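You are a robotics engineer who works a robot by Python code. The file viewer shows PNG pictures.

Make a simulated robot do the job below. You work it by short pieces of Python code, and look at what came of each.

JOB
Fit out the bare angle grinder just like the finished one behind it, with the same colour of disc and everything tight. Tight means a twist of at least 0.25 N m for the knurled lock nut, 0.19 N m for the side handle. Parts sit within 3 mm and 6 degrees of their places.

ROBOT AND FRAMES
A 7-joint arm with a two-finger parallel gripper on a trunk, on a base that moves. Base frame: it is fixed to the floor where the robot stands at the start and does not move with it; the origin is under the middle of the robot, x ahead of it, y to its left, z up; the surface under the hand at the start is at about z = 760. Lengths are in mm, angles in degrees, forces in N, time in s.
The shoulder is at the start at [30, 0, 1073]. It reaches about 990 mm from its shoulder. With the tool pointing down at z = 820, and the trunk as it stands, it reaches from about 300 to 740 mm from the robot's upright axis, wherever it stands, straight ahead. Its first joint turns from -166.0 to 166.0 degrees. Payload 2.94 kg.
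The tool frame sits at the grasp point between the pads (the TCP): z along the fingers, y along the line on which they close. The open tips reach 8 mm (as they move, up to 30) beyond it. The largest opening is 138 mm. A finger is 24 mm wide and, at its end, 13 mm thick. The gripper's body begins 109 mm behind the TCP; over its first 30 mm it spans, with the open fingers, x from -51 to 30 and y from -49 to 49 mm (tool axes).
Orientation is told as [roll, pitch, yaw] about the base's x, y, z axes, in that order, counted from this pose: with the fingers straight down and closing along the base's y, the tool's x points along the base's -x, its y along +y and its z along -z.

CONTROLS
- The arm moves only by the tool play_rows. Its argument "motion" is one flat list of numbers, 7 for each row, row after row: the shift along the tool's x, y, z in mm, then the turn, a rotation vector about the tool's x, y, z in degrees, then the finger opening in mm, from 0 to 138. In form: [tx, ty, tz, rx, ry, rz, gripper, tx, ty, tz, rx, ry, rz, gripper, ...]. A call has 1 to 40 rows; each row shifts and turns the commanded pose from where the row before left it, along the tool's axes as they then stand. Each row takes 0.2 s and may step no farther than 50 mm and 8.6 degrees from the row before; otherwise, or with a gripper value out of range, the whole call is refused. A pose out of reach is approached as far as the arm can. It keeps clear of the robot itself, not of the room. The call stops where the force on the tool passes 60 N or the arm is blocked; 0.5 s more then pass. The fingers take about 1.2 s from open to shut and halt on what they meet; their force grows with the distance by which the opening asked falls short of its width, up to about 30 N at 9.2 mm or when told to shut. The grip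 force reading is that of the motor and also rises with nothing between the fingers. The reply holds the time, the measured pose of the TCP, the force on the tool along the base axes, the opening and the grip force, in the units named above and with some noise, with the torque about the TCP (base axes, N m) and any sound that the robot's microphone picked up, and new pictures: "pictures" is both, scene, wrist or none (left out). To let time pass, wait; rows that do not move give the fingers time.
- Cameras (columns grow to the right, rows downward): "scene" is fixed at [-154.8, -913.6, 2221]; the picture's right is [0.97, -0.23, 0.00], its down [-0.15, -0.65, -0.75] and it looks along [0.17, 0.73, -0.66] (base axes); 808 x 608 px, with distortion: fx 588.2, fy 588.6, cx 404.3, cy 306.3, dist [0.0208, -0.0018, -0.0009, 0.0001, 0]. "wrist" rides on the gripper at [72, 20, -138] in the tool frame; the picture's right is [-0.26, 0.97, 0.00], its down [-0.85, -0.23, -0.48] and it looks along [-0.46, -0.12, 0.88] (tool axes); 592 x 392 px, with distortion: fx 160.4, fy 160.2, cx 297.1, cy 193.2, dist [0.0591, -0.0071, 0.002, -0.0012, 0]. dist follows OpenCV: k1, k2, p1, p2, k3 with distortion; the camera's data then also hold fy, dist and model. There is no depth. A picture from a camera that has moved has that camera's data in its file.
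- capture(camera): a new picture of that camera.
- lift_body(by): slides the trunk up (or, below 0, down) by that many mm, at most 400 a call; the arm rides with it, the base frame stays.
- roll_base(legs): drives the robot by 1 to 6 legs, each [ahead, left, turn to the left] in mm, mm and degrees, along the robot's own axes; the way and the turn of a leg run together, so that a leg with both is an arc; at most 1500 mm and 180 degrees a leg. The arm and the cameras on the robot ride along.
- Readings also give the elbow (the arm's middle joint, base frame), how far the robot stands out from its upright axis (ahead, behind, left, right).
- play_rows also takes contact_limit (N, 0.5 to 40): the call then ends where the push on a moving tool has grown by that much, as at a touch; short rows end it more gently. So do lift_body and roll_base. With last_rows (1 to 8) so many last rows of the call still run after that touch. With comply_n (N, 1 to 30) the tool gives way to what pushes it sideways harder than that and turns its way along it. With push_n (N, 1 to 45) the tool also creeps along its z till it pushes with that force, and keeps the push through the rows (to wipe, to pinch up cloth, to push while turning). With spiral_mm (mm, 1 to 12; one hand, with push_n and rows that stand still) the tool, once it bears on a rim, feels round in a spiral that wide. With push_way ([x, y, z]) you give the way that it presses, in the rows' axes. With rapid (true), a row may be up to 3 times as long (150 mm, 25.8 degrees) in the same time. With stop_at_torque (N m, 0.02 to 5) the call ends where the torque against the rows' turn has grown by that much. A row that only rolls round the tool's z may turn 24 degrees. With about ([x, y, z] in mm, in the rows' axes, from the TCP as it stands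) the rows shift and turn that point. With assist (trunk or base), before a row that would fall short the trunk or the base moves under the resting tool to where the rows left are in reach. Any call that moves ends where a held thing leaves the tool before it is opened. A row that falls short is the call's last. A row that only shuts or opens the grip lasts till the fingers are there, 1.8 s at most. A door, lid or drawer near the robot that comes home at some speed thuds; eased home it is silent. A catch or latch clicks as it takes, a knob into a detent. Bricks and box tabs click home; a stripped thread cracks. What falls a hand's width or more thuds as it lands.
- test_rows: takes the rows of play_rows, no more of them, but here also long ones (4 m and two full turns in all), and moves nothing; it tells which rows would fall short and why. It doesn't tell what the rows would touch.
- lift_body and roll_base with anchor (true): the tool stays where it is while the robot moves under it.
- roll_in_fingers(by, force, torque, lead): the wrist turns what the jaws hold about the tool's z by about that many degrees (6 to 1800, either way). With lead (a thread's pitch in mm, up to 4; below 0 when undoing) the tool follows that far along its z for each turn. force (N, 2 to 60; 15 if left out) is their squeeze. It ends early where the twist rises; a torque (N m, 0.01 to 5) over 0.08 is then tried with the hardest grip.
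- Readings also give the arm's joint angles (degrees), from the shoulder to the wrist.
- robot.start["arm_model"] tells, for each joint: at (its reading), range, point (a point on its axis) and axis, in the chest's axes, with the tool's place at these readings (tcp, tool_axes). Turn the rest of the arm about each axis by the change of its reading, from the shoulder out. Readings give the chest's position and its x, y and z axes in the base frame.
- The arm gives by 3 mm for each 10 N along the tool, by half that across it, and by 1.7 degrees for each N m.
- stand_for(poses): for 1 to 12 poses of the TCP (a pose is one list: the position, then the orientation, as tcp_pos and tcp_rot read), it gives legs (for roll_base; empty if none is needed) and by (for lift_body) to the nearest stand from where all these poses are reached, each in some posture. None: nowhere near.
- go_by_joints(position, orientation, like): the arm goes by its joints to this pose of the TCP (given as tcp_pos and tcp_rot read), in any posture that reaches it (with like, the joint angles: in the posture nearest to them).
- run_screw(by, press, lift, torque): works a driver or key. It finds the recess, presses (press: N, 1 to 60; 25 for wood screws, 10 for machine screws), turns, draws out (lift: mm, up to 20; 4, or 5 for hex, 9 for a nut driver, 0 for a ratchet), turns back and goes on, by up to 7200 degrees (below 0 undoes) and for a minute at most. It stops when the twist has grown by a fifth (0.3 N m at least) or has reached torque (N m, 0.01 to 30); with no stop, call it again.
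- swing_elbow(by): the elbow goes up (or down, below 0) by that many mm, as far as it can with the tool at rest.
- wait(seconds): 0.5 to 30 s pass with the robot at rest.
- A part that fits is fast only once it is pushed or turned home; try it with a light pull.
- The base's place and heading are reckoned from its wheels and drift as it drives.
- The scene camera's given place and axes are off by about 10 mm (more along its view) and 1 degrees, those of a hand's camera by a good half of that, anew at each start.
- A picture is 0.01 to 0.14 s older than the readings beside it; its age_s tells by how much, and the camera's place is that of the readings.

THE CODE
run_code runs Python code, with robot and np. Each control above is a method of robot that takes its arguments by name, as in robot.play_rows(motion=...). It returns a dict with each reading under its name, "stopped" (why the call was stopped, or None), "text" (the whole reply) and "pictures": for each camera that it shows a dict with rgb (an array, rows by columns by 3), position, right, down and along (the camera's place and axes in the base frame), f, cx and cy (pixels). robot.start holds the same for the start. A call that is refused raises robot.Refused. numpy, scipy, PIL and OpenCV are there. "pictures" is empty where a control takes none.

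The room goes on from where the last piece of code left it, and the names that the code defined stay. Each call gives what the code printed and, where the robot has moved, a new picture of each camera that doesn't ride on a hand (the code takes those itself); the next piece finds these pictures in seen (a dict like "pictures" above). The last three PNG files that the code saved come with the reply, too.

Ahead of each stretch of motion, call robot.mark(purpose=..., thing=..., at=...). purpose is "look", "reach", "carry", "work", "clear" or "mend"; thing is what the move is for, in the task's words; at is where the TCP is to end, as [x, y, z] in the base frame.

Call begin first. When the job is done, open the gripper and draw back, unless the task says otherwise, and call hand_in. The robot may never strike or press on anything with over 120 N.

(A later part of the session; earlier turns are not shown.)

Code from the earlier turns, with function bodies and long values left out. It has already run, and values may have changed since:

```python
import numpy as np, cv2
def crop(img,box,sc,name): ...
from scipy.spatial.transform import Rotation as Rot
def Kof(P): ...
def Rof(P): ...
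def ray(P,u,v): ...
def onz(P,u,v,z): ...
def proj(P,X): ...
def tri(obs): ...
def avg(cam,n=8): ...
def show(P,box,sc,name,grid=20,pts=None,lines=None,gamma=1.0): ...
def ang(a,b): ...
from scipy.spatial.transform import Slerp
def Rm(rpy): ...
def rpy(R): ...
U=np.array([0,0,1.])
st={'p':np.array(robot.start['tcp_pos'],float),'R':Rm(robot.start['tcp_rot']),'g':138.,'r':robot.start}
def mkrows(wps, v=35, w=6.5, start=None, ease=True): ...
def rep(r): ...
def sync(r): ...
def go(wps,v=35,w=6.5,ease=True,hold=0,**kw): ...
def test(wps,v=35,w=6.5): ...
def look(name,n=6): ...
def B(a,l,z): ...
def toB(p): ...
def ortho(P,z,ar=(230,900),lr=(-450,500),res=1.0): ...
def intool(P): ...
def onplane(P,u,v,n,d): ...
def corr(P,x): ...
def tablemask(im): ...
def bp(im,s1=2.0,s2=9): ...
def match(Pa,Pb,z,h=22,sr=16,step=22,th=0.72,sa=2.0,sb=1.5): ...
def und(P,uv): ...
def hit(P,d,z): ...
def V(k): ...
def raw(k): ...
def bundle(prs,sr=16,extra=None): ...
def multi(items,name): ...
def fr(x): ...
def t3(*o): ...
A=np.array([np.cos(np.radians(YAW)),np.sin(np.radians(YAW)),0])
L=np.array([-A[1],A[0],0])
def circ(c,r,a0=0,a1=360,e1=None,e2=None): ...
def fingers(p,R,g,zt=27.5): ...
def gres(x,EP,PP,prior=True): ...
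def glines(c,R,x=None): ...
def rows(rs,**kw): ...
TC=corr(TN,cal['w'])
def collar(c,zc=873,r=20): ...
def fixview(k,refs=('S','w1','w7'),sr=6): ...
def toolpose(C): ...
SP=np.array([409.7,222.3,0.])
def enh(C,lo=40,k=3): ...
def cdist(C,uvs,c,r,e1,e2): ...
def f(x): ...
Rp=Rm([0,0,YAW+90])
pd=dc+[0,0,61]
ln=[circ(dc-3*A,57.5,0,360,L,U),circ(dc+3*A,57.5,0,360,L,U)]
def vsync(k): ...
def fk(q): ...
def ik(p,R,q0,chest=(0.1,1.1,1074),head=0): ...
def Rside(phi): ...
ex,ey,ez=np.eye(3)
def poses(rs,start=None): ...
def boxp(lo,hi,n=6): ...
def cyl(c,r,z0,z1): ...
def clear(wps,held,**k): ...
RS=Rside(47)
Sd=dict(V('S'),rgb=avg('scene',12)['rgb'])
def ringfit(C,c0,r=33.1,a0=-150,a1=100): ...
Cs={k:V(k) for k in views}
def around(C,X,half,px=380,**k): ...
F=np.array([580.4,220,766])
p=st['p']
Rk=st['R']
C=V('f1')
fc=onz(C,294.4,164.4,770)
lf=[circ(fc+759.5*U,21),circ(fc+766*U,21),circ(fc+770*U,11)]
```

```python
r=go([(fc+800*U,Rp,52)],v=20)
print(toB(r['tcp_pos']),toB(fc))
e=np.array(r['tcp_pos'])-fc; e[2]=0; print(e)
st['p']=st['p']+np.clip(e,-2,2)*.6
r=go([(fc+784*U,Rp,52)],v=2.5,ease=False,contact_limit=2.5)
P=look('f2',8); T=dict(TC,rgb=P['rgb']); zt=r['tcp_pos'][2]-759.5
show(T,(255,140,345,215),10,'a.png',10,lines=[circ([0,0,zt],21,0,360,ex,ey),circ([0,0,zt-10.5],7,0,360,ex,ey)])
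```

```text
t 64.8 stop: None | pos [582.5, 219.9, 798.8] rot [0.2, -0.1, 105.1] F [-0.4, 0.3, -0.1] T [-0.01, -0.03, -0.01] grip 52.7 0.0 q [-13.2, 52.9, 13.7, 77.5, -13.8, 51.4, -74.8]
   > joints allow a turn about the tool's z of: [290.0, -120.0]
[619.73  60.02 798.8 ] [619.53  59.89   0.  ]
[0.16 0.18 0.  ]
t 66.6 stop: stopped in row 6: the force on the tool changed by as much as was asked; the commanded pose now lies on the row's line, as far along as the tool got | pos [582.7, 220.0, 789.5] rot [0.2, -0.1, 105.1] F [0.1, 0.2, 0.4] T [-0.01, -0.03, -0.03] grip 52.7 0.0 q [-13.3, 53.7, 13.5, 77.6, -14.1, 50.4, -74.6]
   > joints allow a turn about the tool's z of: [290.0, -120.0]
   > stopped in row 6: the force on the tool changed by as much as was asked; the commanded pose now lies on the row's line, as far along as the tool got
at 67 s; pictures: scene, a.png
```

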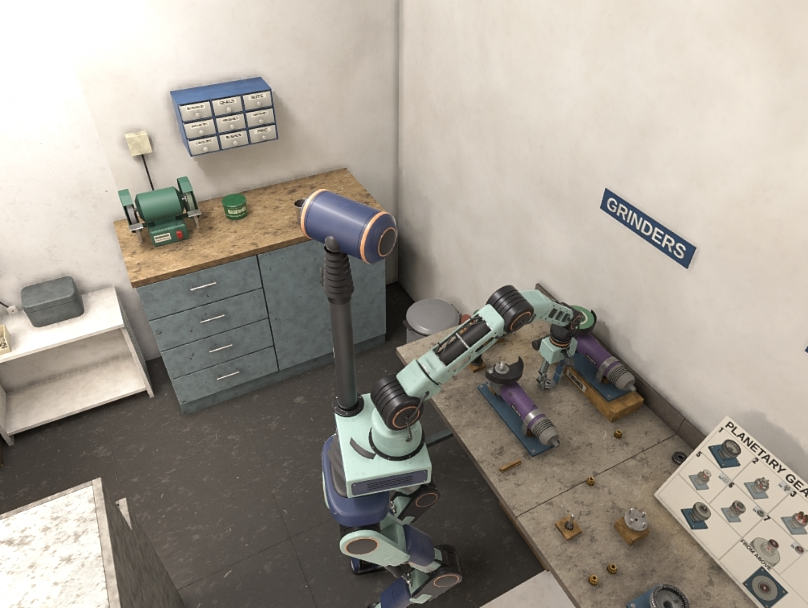

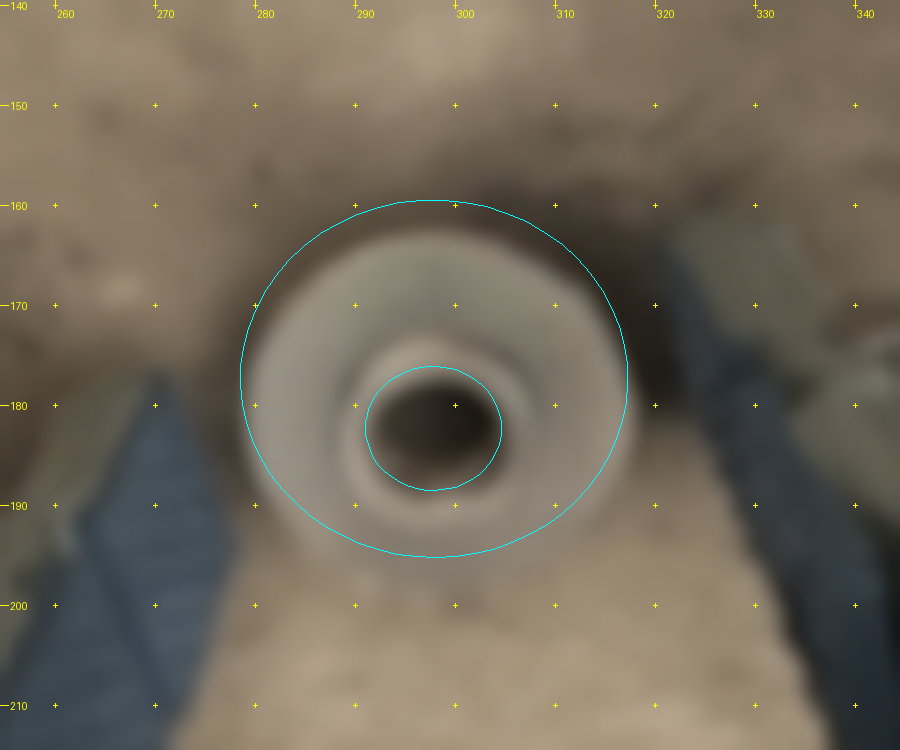

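```python
r=rows([[0,0,-0.6,0,0,0,52],[0,0,0,0,0,0,30]])
P=look('f3',6); T3=dict(TC,rgb=P['rgb'])
if 35<r['grip_width']<43 and r['gripper_force']>12:
    robot.mark(purpose='carry',thing='inner flange',at=(SP+908*U).tolist())
    r=go([(st['p']+45*U,Rp,30)],v=18)
P=look('f4',12); T=dict(TC,rgb=P['rgb'])
g={'grid':10,'lines':[circ([0,0,24],20,0,360,ex,ey),circ([0,0,20],7,0,360,ex,ey)]}
multi([(T3,(260,145,335,215),9,g),(T,(260,145,335,215),9,g)],'a.png')
```

```text
t 67.4 stop: None | pos [583.1, 218.4, 789.7] rot [0.2, -0.1, 105.1] F [0.0, -0.1, 1.1] T [0.02, -0.01, 0.0] grip 40.9 29.8 q [-13.2, 53.6, 13.5, 77.8, -14.1, 50.4, -74.7]
   > joints allow a turn about the tool's z of: [290.0, -120.0]
t 68.8 stop: None | pos [582.7, 218.2, 835.7] rot [0.2, -0.1, 105.1] F [0.1, -0.5, -0.1] T [-0.03, -0.02, -0.02] grip 40.9 29.5 q [-12.6, 49.4, 14.5, 77.6, -13.3, 54.9, -75.1]
   > joints allow a turn about the tool's z of: [290.0, -120.0]
at 69 s; pictures: scene, a.png
```

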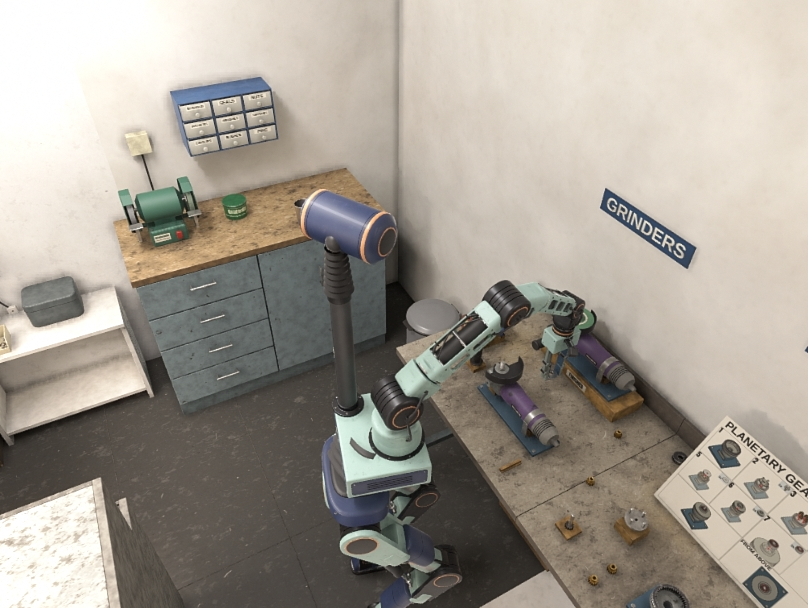

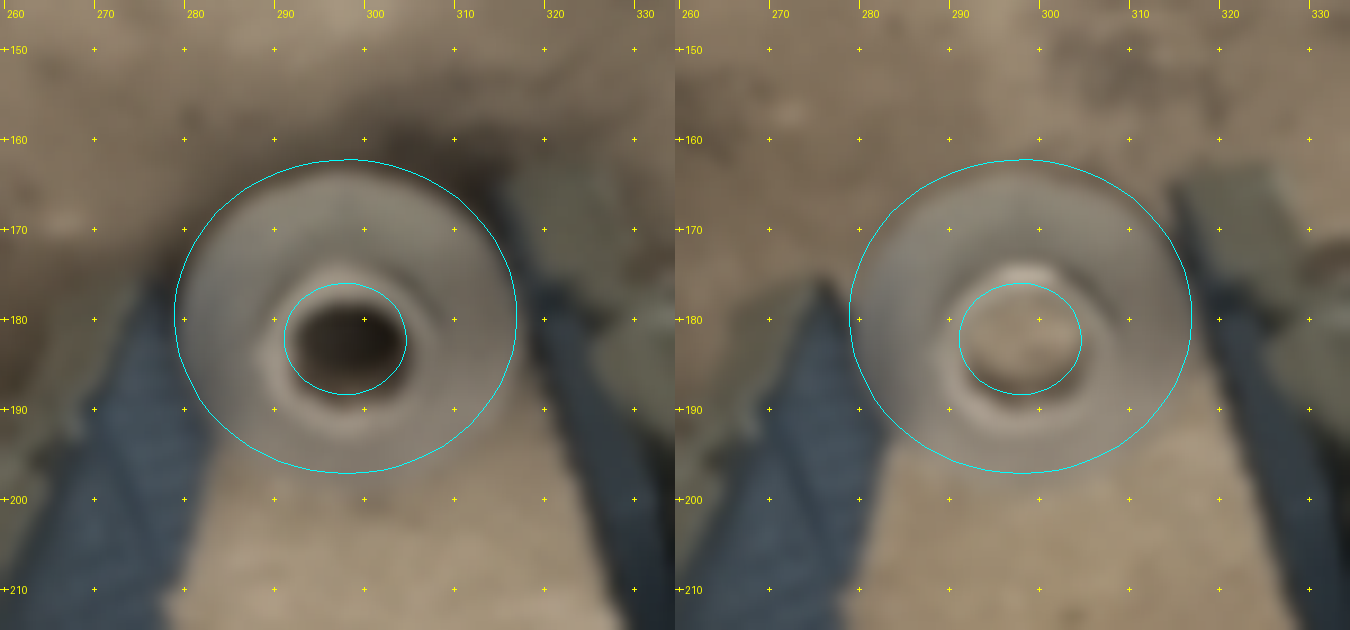

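```python
fh=onplane(T,298.3,183.7,ez,20); print(fh); fh=np.array([fh[0],fh[1],30.])
sync(st['r'])
pt=SP-Rp@[fh[0],fh[1],0]
r=go([(B(600,63,925),Rp,30),(B(520,88,952),Rp,30),(pt+941*U,Rp,30)],v=28)
P=look('f5',10); fixview('f5',refs=('S','w1','w7','w10')); vsync('f5'); C=V('f5'); print(st['p']+st['R']@fh,SP,rpy(st['R']))
spl=[circ(SP+902*U,6),circ(SP+874*U,26),circ(SP+898*U,61,180,360)]
multi([(C,(245,110,350,215),7,{'grid':10,'lines':spl,'gamma':.7}),(C,(270,150,325,205),13,{'grid':10})],'a.png')
```

```text
[-1.69  0.   20.  ]
t 71.4 stop: None | pos [408.3, 221.6, 939.1] rot [-0.1, 0.2, 105.2] F [0.1, -0.8, -0.7] T [-0.01, 0.04, -0.02] grip 40.9 29.7 q [-13.8, 19.3, 19.7, 110.5, -8.6, 51.6, -67.2]
   > joints allow a turn about the tool's z of: [300.0, -150.0]
f5 269 [-0.45 -2.37 -1.48  0.   -0.06 -0.02] 0.22911276462278352
[409.43 222.33 909.85] [409.7 222.3   0. ] [ -0.09   0.28 105.19]
at 71 s; pictures: scene, a.png
```

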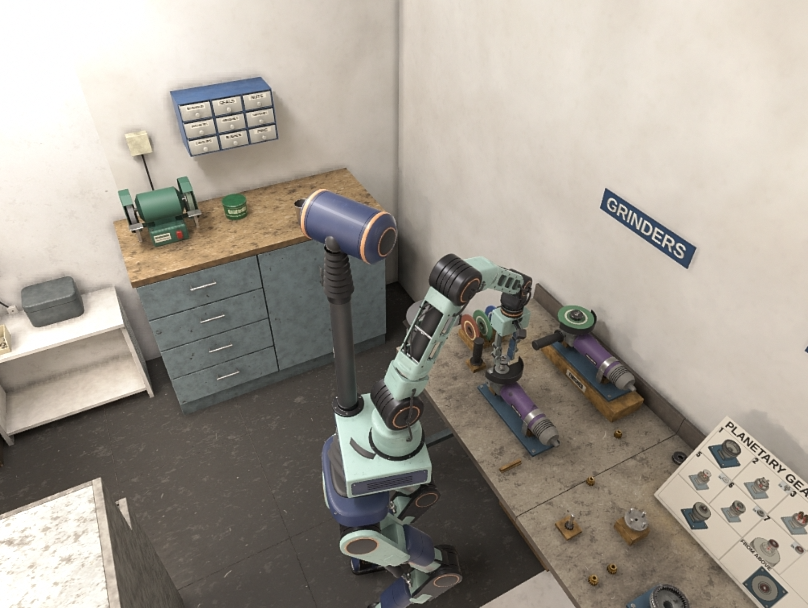

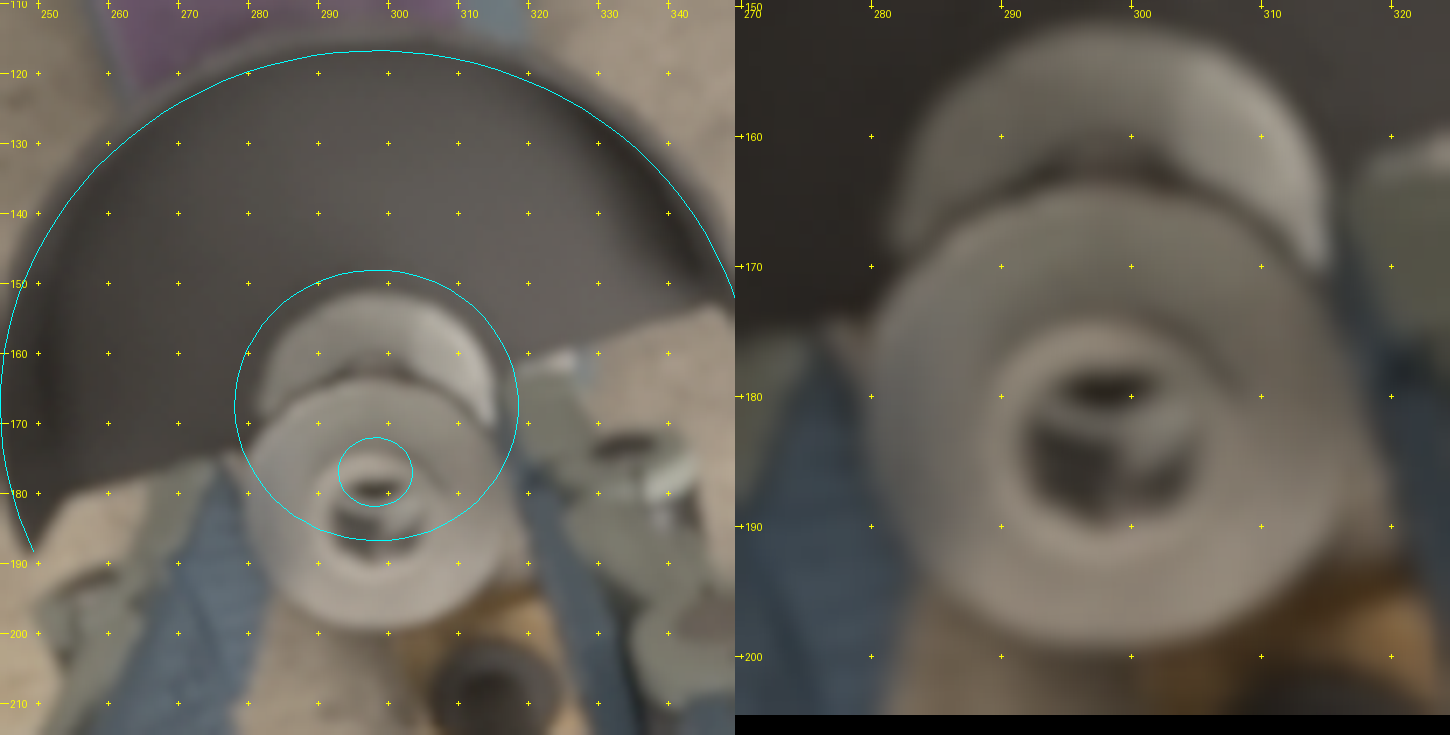

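```python
p=st['p'];Rk=st['R']
r=go([(p+[.2,0,-36],Rk,30)],v=2.5,ease=False,contact_limit=4)
P=look('f6',10); fixview('f6',refs=('S','w1','w7','w10')); vsync('f6'); C=V('f6'); print(st['p']+st['R']@fh,SP,rpy(st['R']))
multi([(C,(245,110,350,215),7,{'grid':10,'lines':spl,'gamma':.7}),(C,(270,150,325,205),13,{'grid':10})],'a.png')
```

```text
t 73.1 stop: stopped in row 6: the force on the tool changed by as much as was asked; the commanded pose now lies on the row's line, as far along as the tool got | pos [410.4, 222.0, 930.7] rot [-0.1, 0.4, 105.1] F [-0.4, -0.8, 0.4] T [-0.03, 0.04, 0.01] grip 40.9 29.7 q [-14.0, 20.2, 19.5, 110.9, -9.1, 50.5, -66.8]
   > joints allow a turn about the tool's z of: [300.0, -150.0]
   > stopped in row 6: the force on the tool changed by as much as was asked; the commanded pose now lies on the row's line, as far along as the tool got
f6 258 [-0.54 -2.22 -1.15 -0.05  0.   -0.06] 0.2196231267169253
[410.04 221.99 900.94] [409.7 222.3   0. ] [ -0.     0.34 105.18]
at 73 s; pictures: scene, a.png
```

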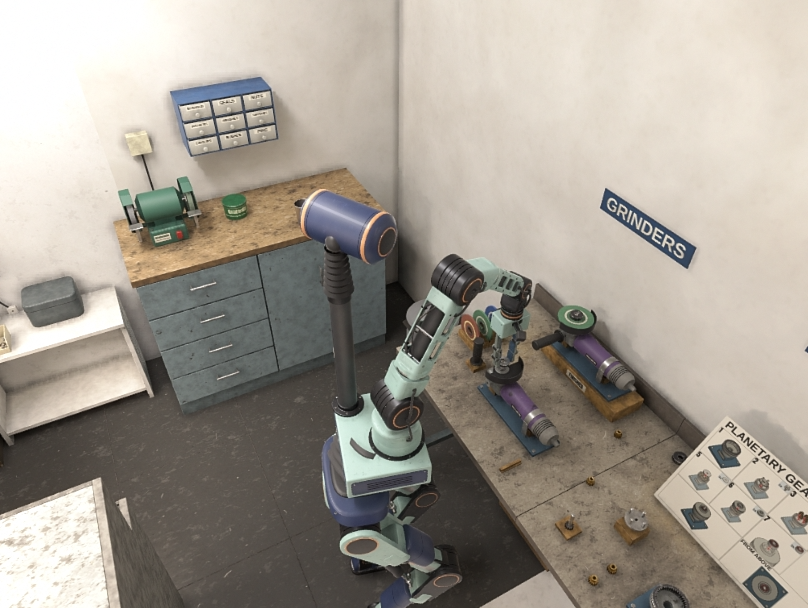

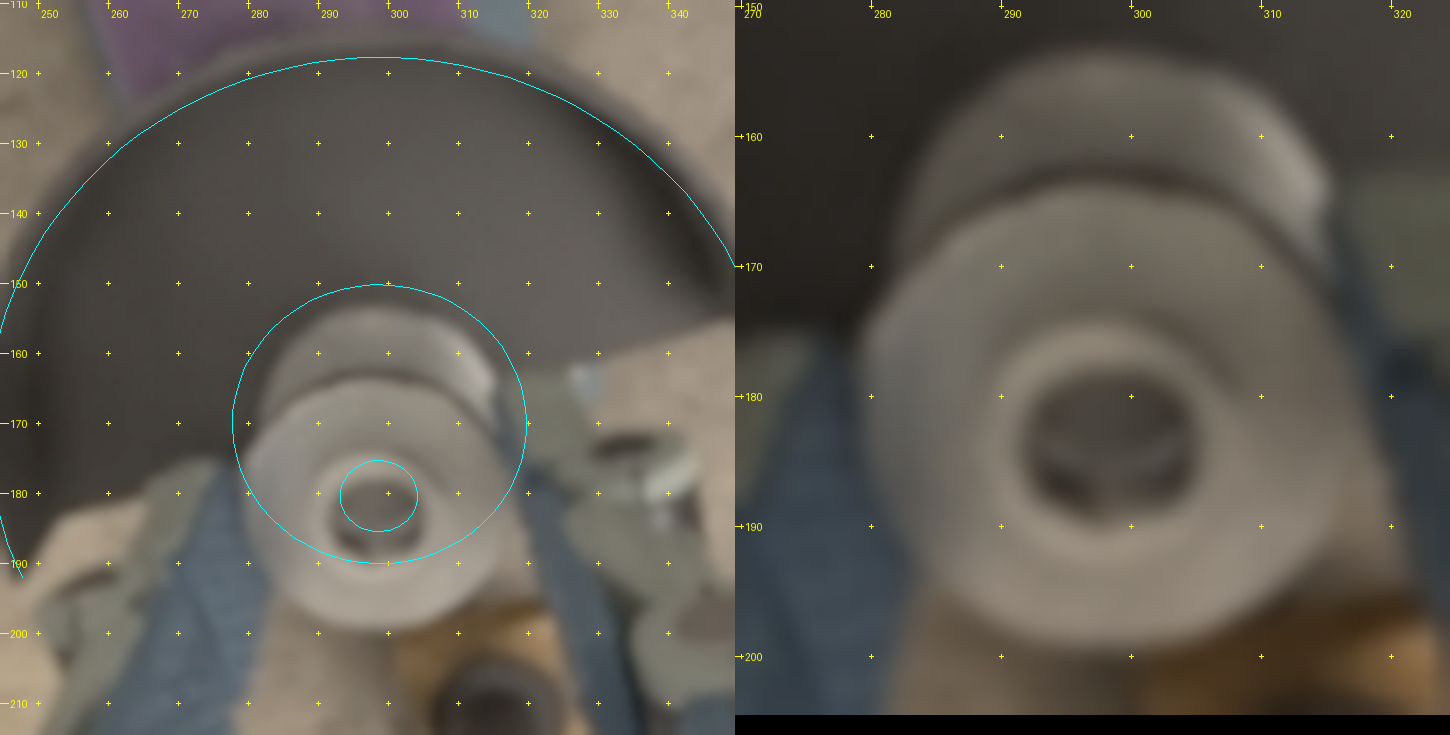

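```python
p=st['p'];Rk=st['R']; d=-0.8*L-0.2*A
r=go([(p+d,Rk,30),(p+d-26*U,Rk,30)],v=1.6,ease=False,contact_limit=5)
P=look('f7',10); fixview('f7',refs=('S','w1','w7','w10')); vsync('f7'); C=V('f7'); print(st['p']+st['R']@fh,SP,rpy(st['R']))
multi([(C,(245,110,350,215),7,{'grid':10,'lines':spl,'gamma':.7}),(C,(270,150,325,205),13,{'grid':10})],'a.png')
```

```text
t 77.1 stop: stopped in row 17: the force on the tool changed by as much as was asked; the commanded pose now lies on the row's line, as far along as the tool got | pos [409.3, 220.9, 908.6] rot [-0.1, 0.3, 105.1] F [-0.6, -0.5, 0.4] T [-0.02, 0.03, 0.02] grip 40.9 30.2 q [-14.3, 22.2, 19.1, 112.3, -10.2, 47.1, -66.0]
   > joints allow a turn about the tool's z of: [300.0, -150.0]
   > stopped in row 17: the force on the tool changed by as much as was asked; the commanded pose now lies on the row's line, as far along as the tool got
f7 235 [ 0.05 -2.55 -0.47 -0.02  0.04 -0.03] 0.23160571393833607
[409.79 221.28 878.83] [409.7 222.3   0. ] [ -0.09   0.24 105.19]
at 77 s; pictures: scene, a.png
```

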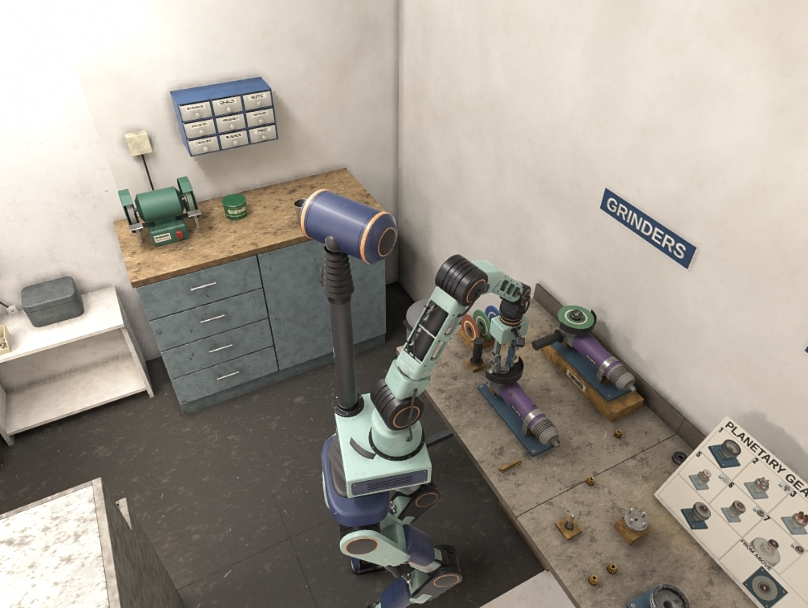

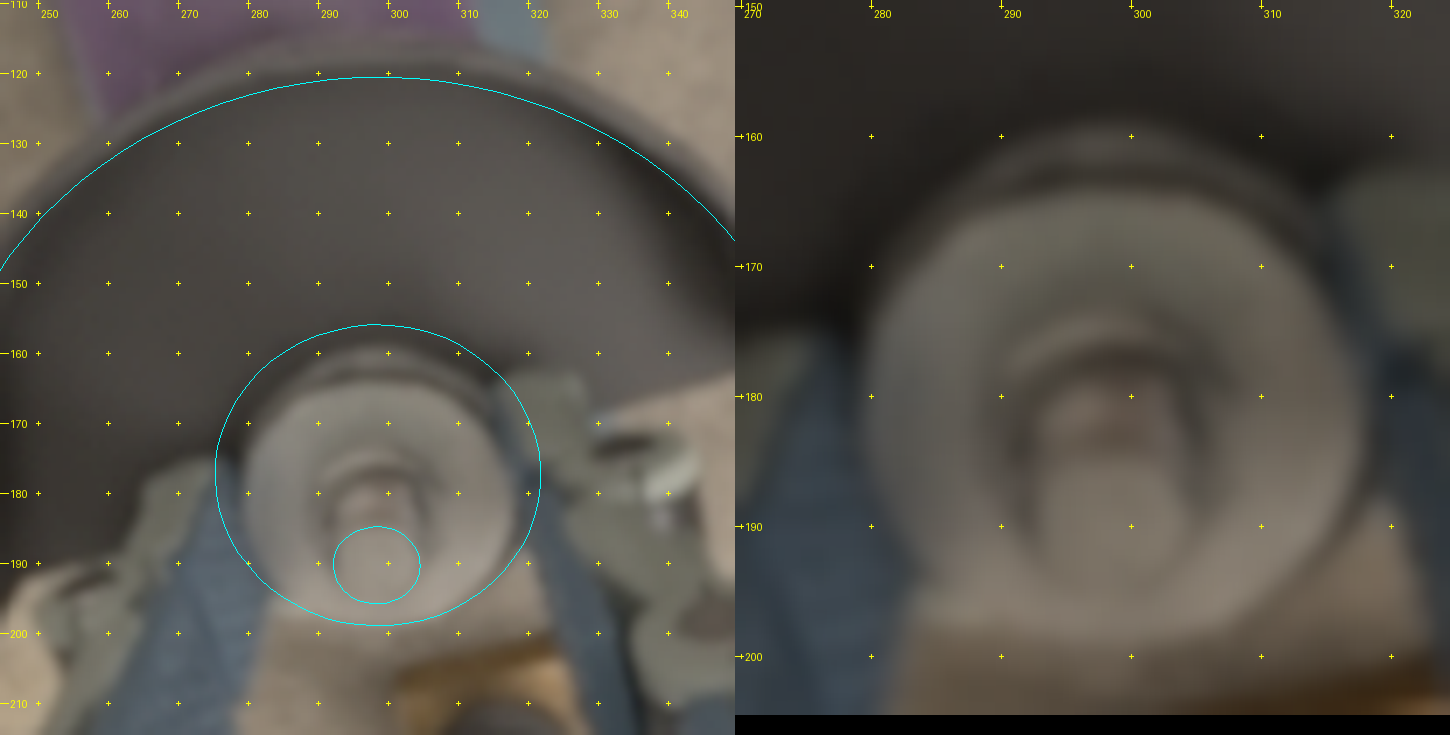

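```python
SP=np.array([409.75,221.6,0])
robot.mark(purpose='clear',thing='inner flange',at=(st['p']+40*U).tolist())
r=rows([[0,0,0,0,0,0,50],[0,0,-8,0,0,0,50],[0,0,-16,0,0,0,50],[0,0,-16,0,0,0,50]])
P=look('f8',8); fixview('f8',refs=('S','w1','w7','w10')); vsync('f8')
robot.mark(purpose='reach',thing='green disc',at=pd.tolist())
r=go([(B(515,270,946),Rp,30),(pd+40*U,Rp,24)],v=36)
P=look('d8'); fixview('d8'); vsync('d8'); print(toB(st['p']),rpy(st['R']))
multi([(V('f8'),(245,110,350,215),7,{'grid':10,'gamma':.7}),(V('d8'),(240,100,360,220),7,{'grid':10,'gamma':.7,'lines':ln})],'a.png')
```

```text
t 78.7 stop: None | pos [409.2, 222.4, 948.7] rot [-0.1, 0.3, 105.1] F [0.0, 0.0, -0.5] T [0.0, 0.02, 0.0] grip 49.9 0.0 q [-13.4, 18.5, 20.1, 109.9, -8.3, 52.9, -67.5]
   > joints allow a turn about the tool's z of: [300.0, -150.0]
f8 243 [ 0.65 -1.67 -1.22 -0.03  0.09 -0.12] 0.22083391109586614
t 81.0 stop: None | pos [436.0, 473.3, 918.9] rot [-0.1, 0.3, 105.0] F [-0.3, 0.0, -0.3] T [-0.04, -0.01, 0.0] grip 24.5 0.0 q [-38.9, 48.7, 20.0, 65.1, -16.2, 68.9, -46.6]
   > joints allow a turn about the tool's z of: [250.0, -140.0]
d8 230 [-0.93 -2.12  0.64  0.04 -0.03  0.11] 0.13593761143215488
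[543.65 342.5  918.93] [ -0.06   0.26 105.02]
at 81 s; pictures: scene, a.png
```

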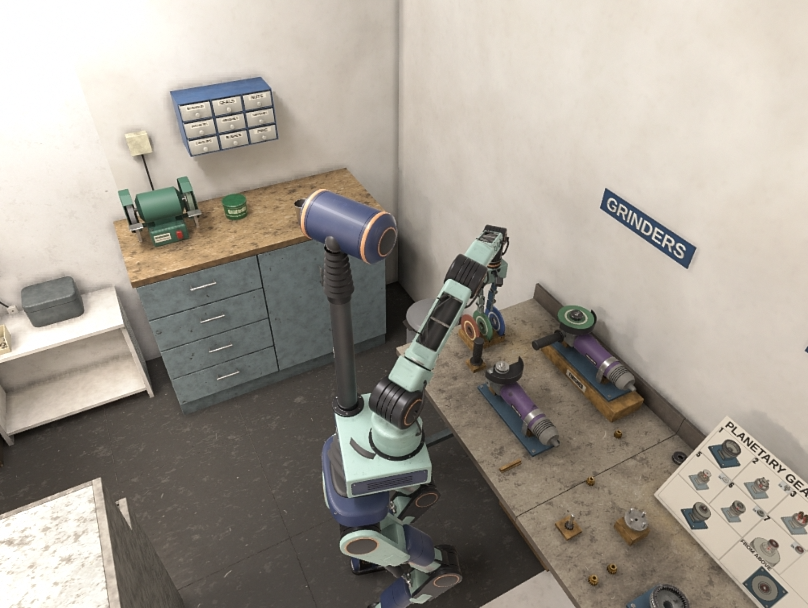

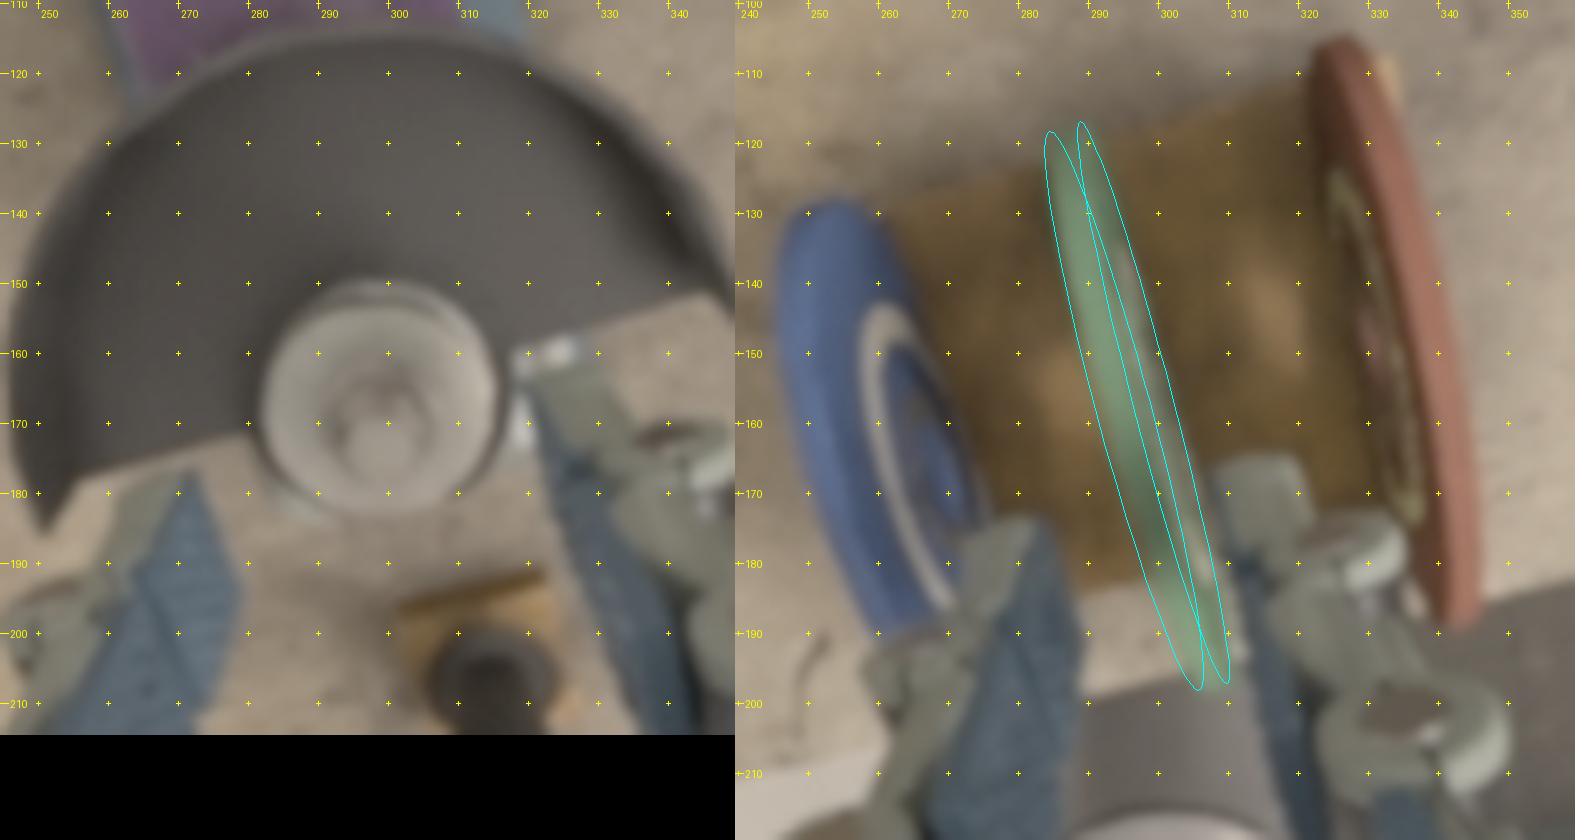

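```python
pd=B(543.3,343.3,880.5)
r=go([(pd+12*U,Rp,18),(pd,Rp,12)],v=14)
r=rows([[0,0,0,0,0,0,0]])
P=look('d9'); fixview('d9'); vsync('d9'); print(toB(st['p']))
if r['gripper_force']>20 and r['grip_width']>4:
    pS=SP-61.5*RS[:,2]
    robot.mark(purpose='carry',thing='green disc',at=(pS+888*U).tolist())
    sl=Slerp([0,1],Rot.from_matrix([st['R'],RS])); p=st['p']; off=np.array([.5,-2,0])
    wps=[(p+45*U,st['R'],0),(p+128*U-18*L,sl(0.06).as_matrix(),0),(B(465,220,1000),sl(0.62).as_matrix(),0),(pS+off+935*U+8*L,sl(0.97).as_matrix(),0),(pS+off+913*U,RS,0)]
    r=go(wps,v=28,w=7.5)
    def dlook(k):
        global Sd
        P=look(k,10); fixview(k,refs=('S','w1','w7','w8','w10','d4'),sr=9); vsync(k); C=V(k)
        c=st['p']+st['R']@[-.3,0,61.5]; print('disc centre',c,rpy(st['R']),'target',SP)
        Sd=dict(V('S'),rgb=avg('scene',12)['rgb']); x=ringfit(Sd,[SP[0],SP[1],c[2]+3.3]); print('scene',x)
        multi([(C,(235,100,335,240),6,{'grid':10,'gamma':.7,'lines':[circ(SP+885*U,20.5),circ(SP+901*U,6)]}),(dict(TC,rgb=P['rgb']),(265,100,325,240),6,{'grid':10,'gamma':.8,'lines':[circ([0,3,61.5],57.5,0,360,ex,ez),circ([0,-3,61.5],57.5,0,360,ex,ez)]}),(Sd,(470,330,540,400),10,{'grid':10,'gamma':.7})],'b.png')
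    dlook('d10')
```

```text
t 82.6 stop: None | pos [433.8, 474.3, 882.2] rot [-0.3, -0.2, 105.0] F [0.2, -0.3, -0.4] T [0.04, 0.0, 0.03] grip 11.2 0.1 q [-38.7, 50.5, 19.6, 68.1, -16.8, 63.7, -46.1]
   > joints allow a turn about the tool's z of: [250.0, -140.0]
t 83.2 stop: None | pos [433.8, 474.4, 882.2] rot [-0.3, -0.2, 105.1] F [0.0, -1.3, -0.3] T [0.0, -0.01, -0.01] grip 5.9 29.7 q [-38.7, 50.5, 19.6, 68.1, -16.8, 63.7, -46.1]
   > mean force: [-0.14, -0.02, -0.16]
   > joints allow a turn about the tool's z of: [250.0, -140.0]
d9 208 [ 0.46 -1.74 -1.5   0.04 -0.03 -0.01] 0.13312051794247068
[542.89 342.56 881.73]
t 88.9 stop: None | pos [357.7, 249.4, 913.6] rot [89.8, -0.3, -118.0] F [0.1, -0.1, -2.1] T [0.01, 0.07, -0.01] grip 5.9 29.2 q [-67.2, 54.6, 10.7, 119.1, -79.6, 99.6, -95.3]
   > joints allow a turn about the tool's z of: [270.0, -70.0]
d10 124 [-0.08 -2.75  0.61 -0.09 -0.12 -0.06] 0.3085427604524594
disc centre [411.56 223.83 913.84] [  89.72   -0.34 -118.12] target [409.75 221.6    0.  ]
scene [411.59 221.38  32.77]
at 89 s; pictures: scene, b.png
```

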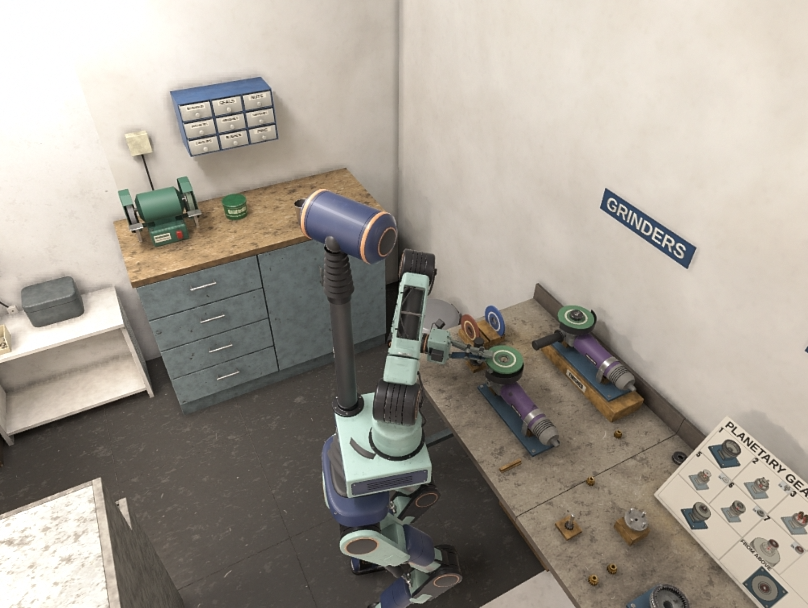

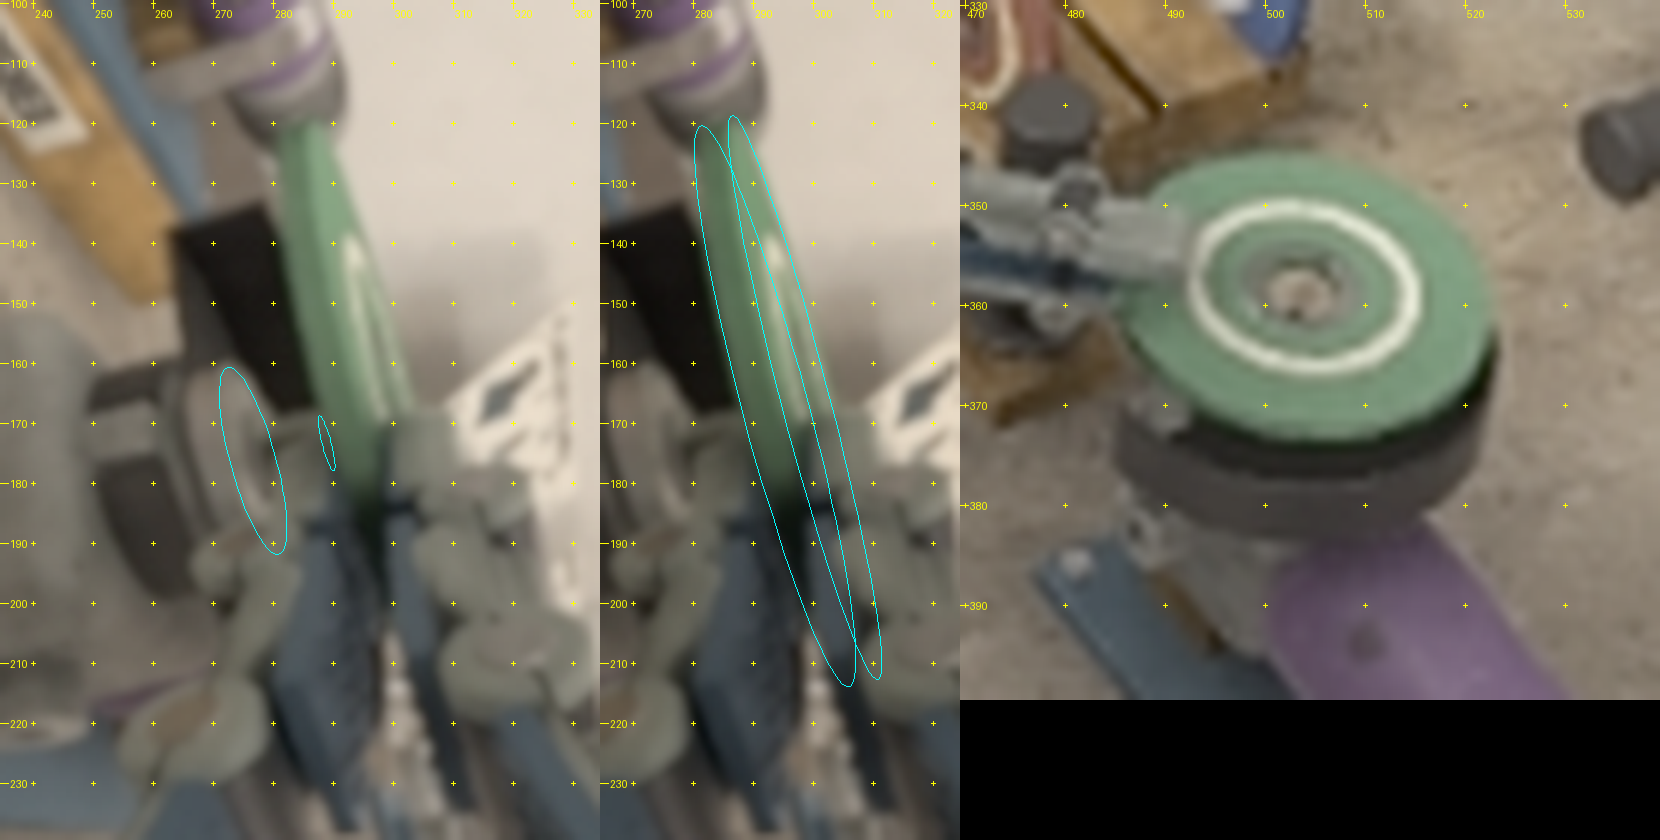

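```python
def dlook(k):
    global Sd
    P=look(k,10); fixview(k,refs=('S','w1','w7','w8','w10','d4'),sr=9); vsync(k); C=V(k)
    c=st['p']+st['R']@[-1.2,0,63]; print('disc centre',c,rpy(st['R']),'by reading',P['tcp']+P['R']@[-1.2,0,63],'target',SP)
    Sd=dict(V('S'),rgb=avg('scene',12)['rgb']); x=ringfit(Sd,[SP[0],SP[1],c[2]+3.3]); print('scene',x)
    multi([(C,(245,105,335,225),7,{'grid':10,'gamma':.6}),(Sd,(475,340,535,395),14,{'grid':10,'gamma':.7})],'b.png')
p=st['p']; d=np.array([-2.4,-.3,0])
r=go([(p+d-6*U,RS,0),(p+d-29*U,RS,0)],v=2.5,ease=False,contact_limit=3)
dlook('d11')
```

```text
t 91.7 stop: stopped in row 12: the force on the tool changed by as much as was asked; the commanded pose now lies on the row's line, as far along as the tool got | pos [354.8, 249.5, 890.8] rot [90.5, 0.0, -117.6] F [-0.2, -0.2, -1.6] T [0.02, 0.08, 0.01] grip 5.9 29.7 q [-67.9, 58.7, 10.1, 117.6, -79.7, 99.5, -92.6]
   > joints allow a turn about the tool's z of: [270.0, -80.0]
   > stopped in row 12: the force on the tool changed by as much as was asked; the commanded pose now lies on the row's line, as far along as the tool got
d11 79 [-0.72 -2.44 -0.29 -0.19  0.06 -0.12] 0.3213093968363978
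disc centre [410.25 220.67 889.72] [  90.2    -0.23 -117.83] by reading [410.07 219.25 891.35] target [409.75 221.6    0.  ]
scene [410.24 222.44  32.55]
at 92 s; pictures: scene, b.png
```

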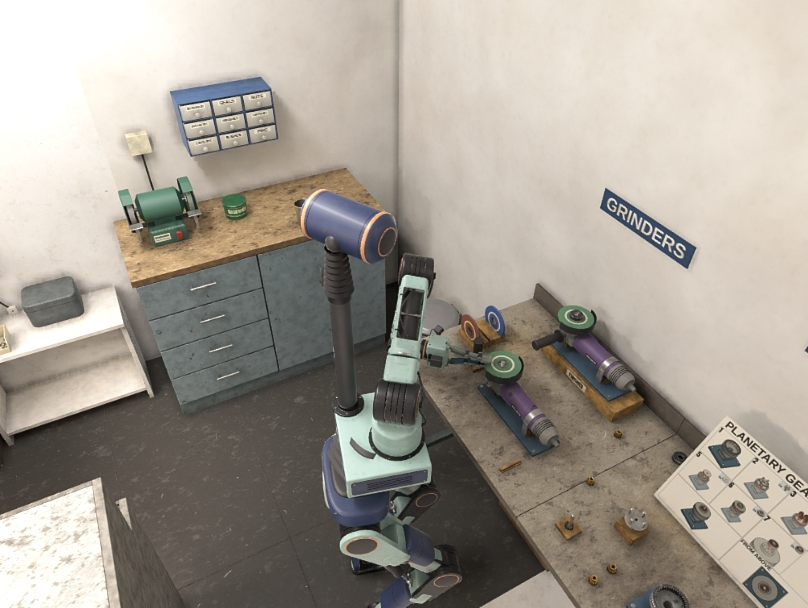

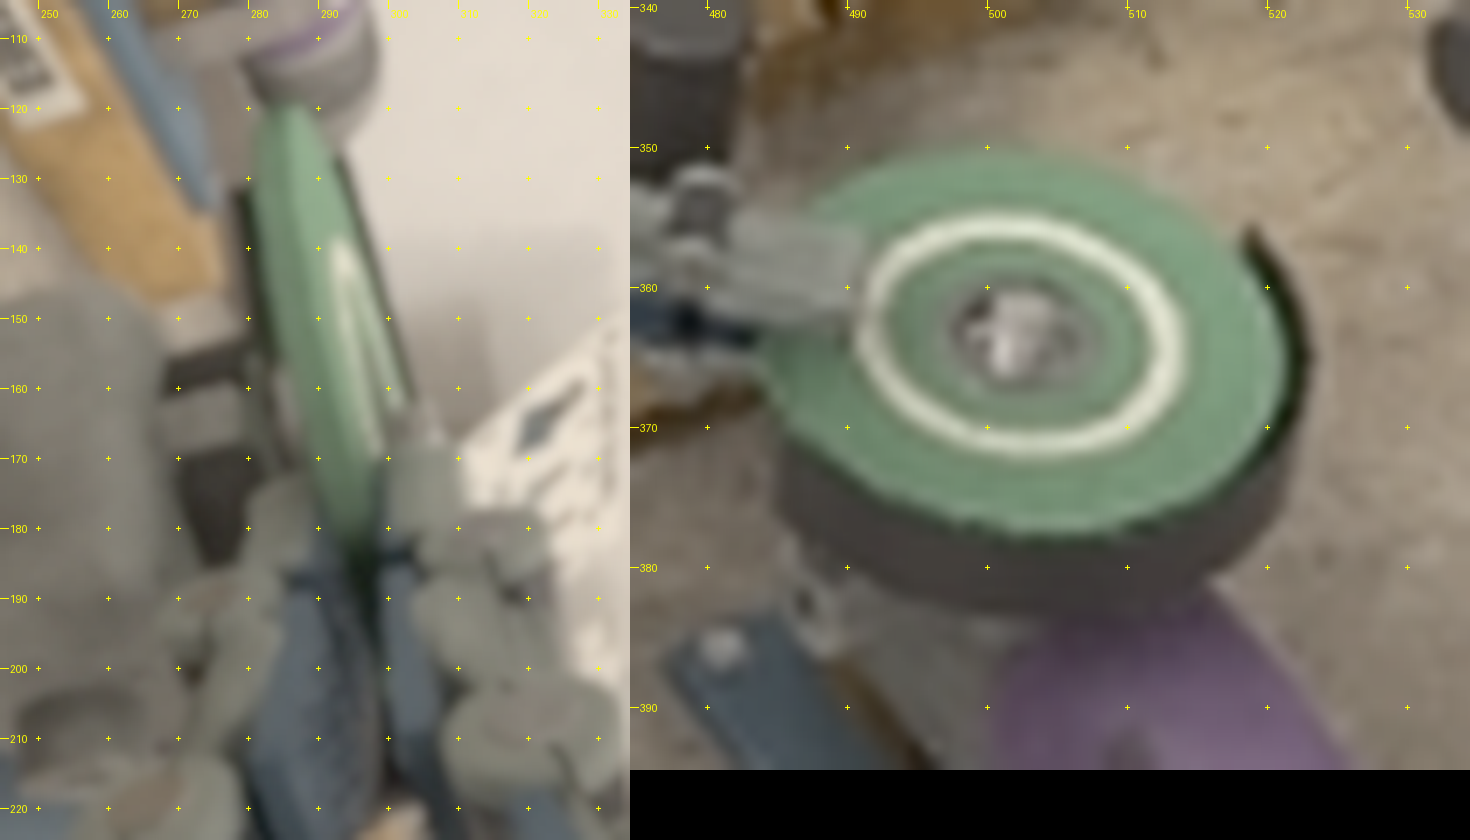

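```python
robot.mark(purpose='work',thing='green disc',at=(st['p']-3*U).tolist())
r=rows([[0,0,0,0,0,0,0]]*2,push_n=5,spiral_mm=3,push_way=[0,-1,0])
dlook('d12')
```

```text
t 106.5 stop: stopped in row 2: it sank and bears again, or is held from two sides; the commanded pose is now the measured one | pos [354.5, 248.5, 885.0] rot [94.1, 0.1, -117.3] F [1.1, 0.1, -0.1] T [0.04, -0.01, 0.03] grip 5.9 29.4 q [-69.7, 62.2, 8.2, 115.9, -79.5, 101.6, -90.7]
   > mean force: [-0.4, -0.14, 3.02]
   > joints allow a turn about the tool's z of: [270.0, -80.0]
   > the tool went since the first touch: [-0.8, -0.5, -2.5]
   > stopped in row 2: it sank and bears again, or is held from two sides; the commanded pose is now the measured one
d12 60 [ 1.25 -2.85 -0.83 -0.16 -0.05 -0.1 ] 0.41493246333904876
disc centre [409.03 221.66 889.91] [  93.93    0.06 -117.41] by reading [409.79 218.61 889.5 ] target [409.75 221.6    0.  ]
scene [408.83 220.35  32.31]
at 106 s; pictures: scene, b.png
```

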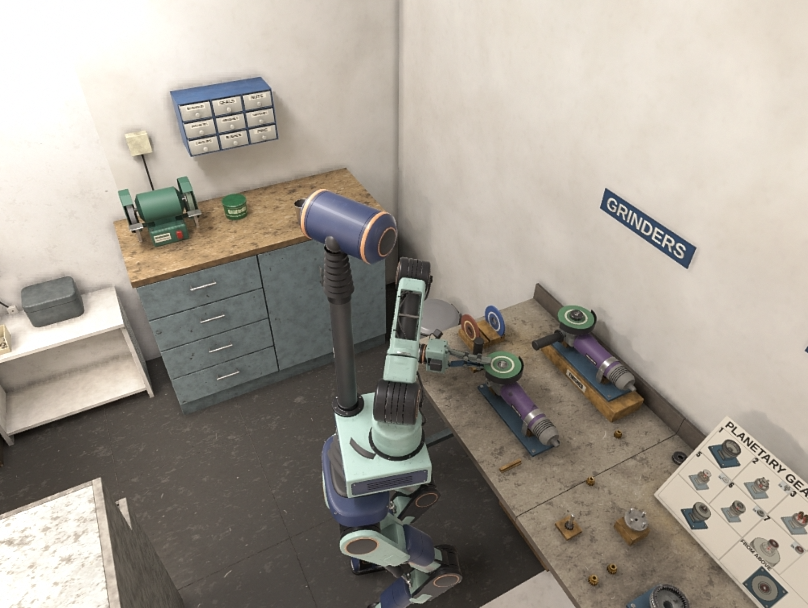

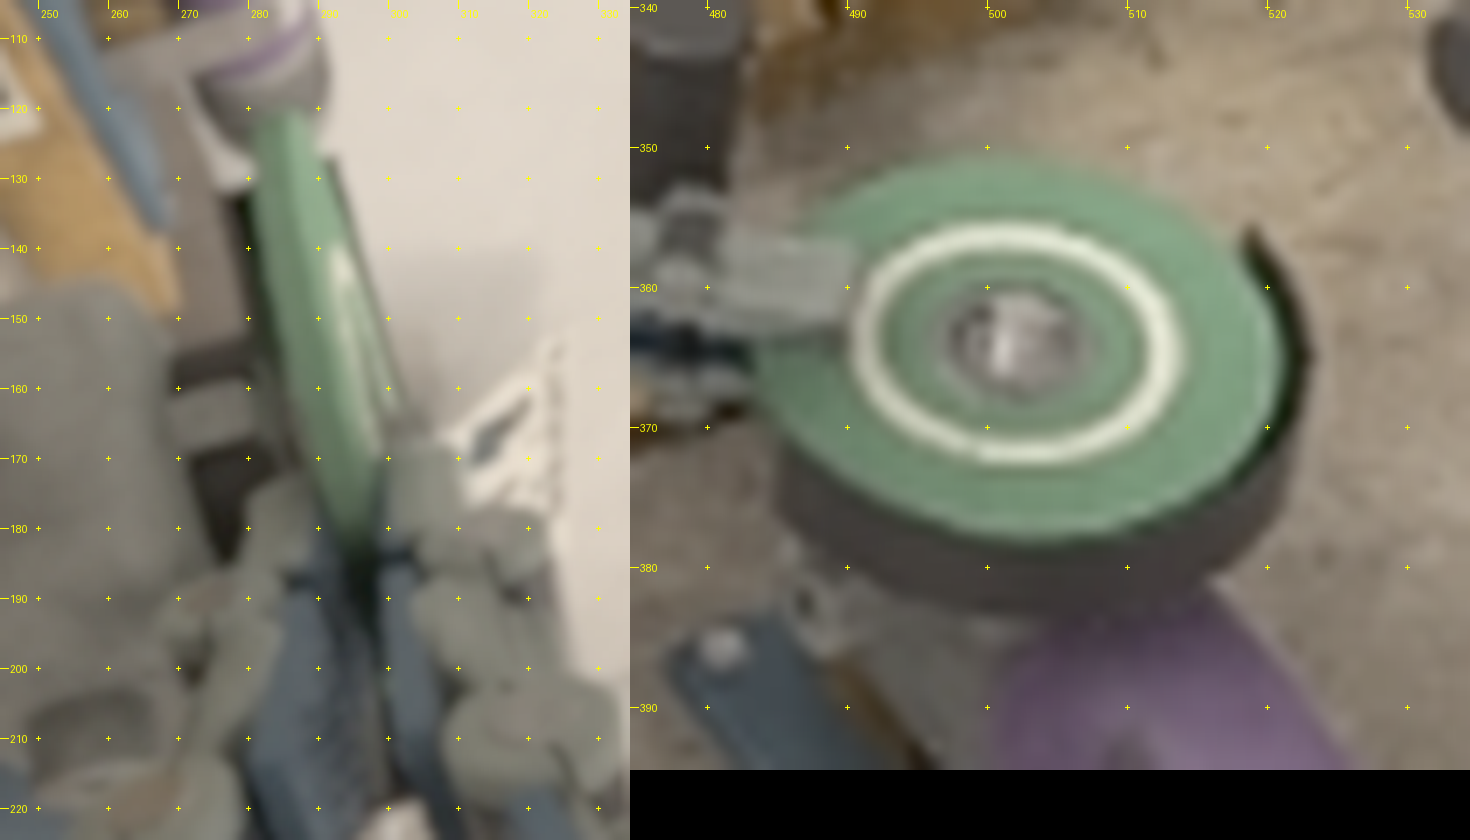

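```python
C=V('d10'); E=enh(C,25,2.4)
box=(250,150,296,200)
multi([(E,box,13,{'grid':10}),(E,box,13,{'grid':10,'lines':[circ(SP+878.5*U,20.5),circ(SP+883.5*U,20.5),circ(SP+887*U,11),circ(SP+873.5*U,26),circ(SP+860*U,26)]}),(enh(V('d4'),25,2.4),box,13,{'grid':10,'lines':[circ(SP+878.5*U,11),circ(SP+873.5*U,26),circ(SP+860*U,26)]})],'a.png')
def wall(c,z): return [circ([c[0],c[1],z],63,180,360),circ([c[0],c[1],z-26],63,180,330)]
S_=V('S')
multi([(S_,(552,296,602,341),14,{'grid':10,'gamma':.6,'lines':wall([691.8,330.2],946)}),(Sd,(478,343,528,388),14,{'grid':10,'gamma':.6,'lines':wall(SP,896)})],'b.png')
multi([(V('d10'),(240,0,320,70),8,{'grid':10,'gamma':.6,'lines':wall([691.8,330.2],946)}),(V('d11'),(245,0,325,70),8,{'grid':10,'gamma':.6,'lines':wall([691.8,330.2],946)}),(V('d10'),(250,120,300,190),8,{'grid':10,'gamma':.6,'lines':wall(SP,896)+[circ(SP+870*U,63,300,360)]})],'c.png')
```

```text
at 106 s; pictures: a.png, b.png, c.png
```

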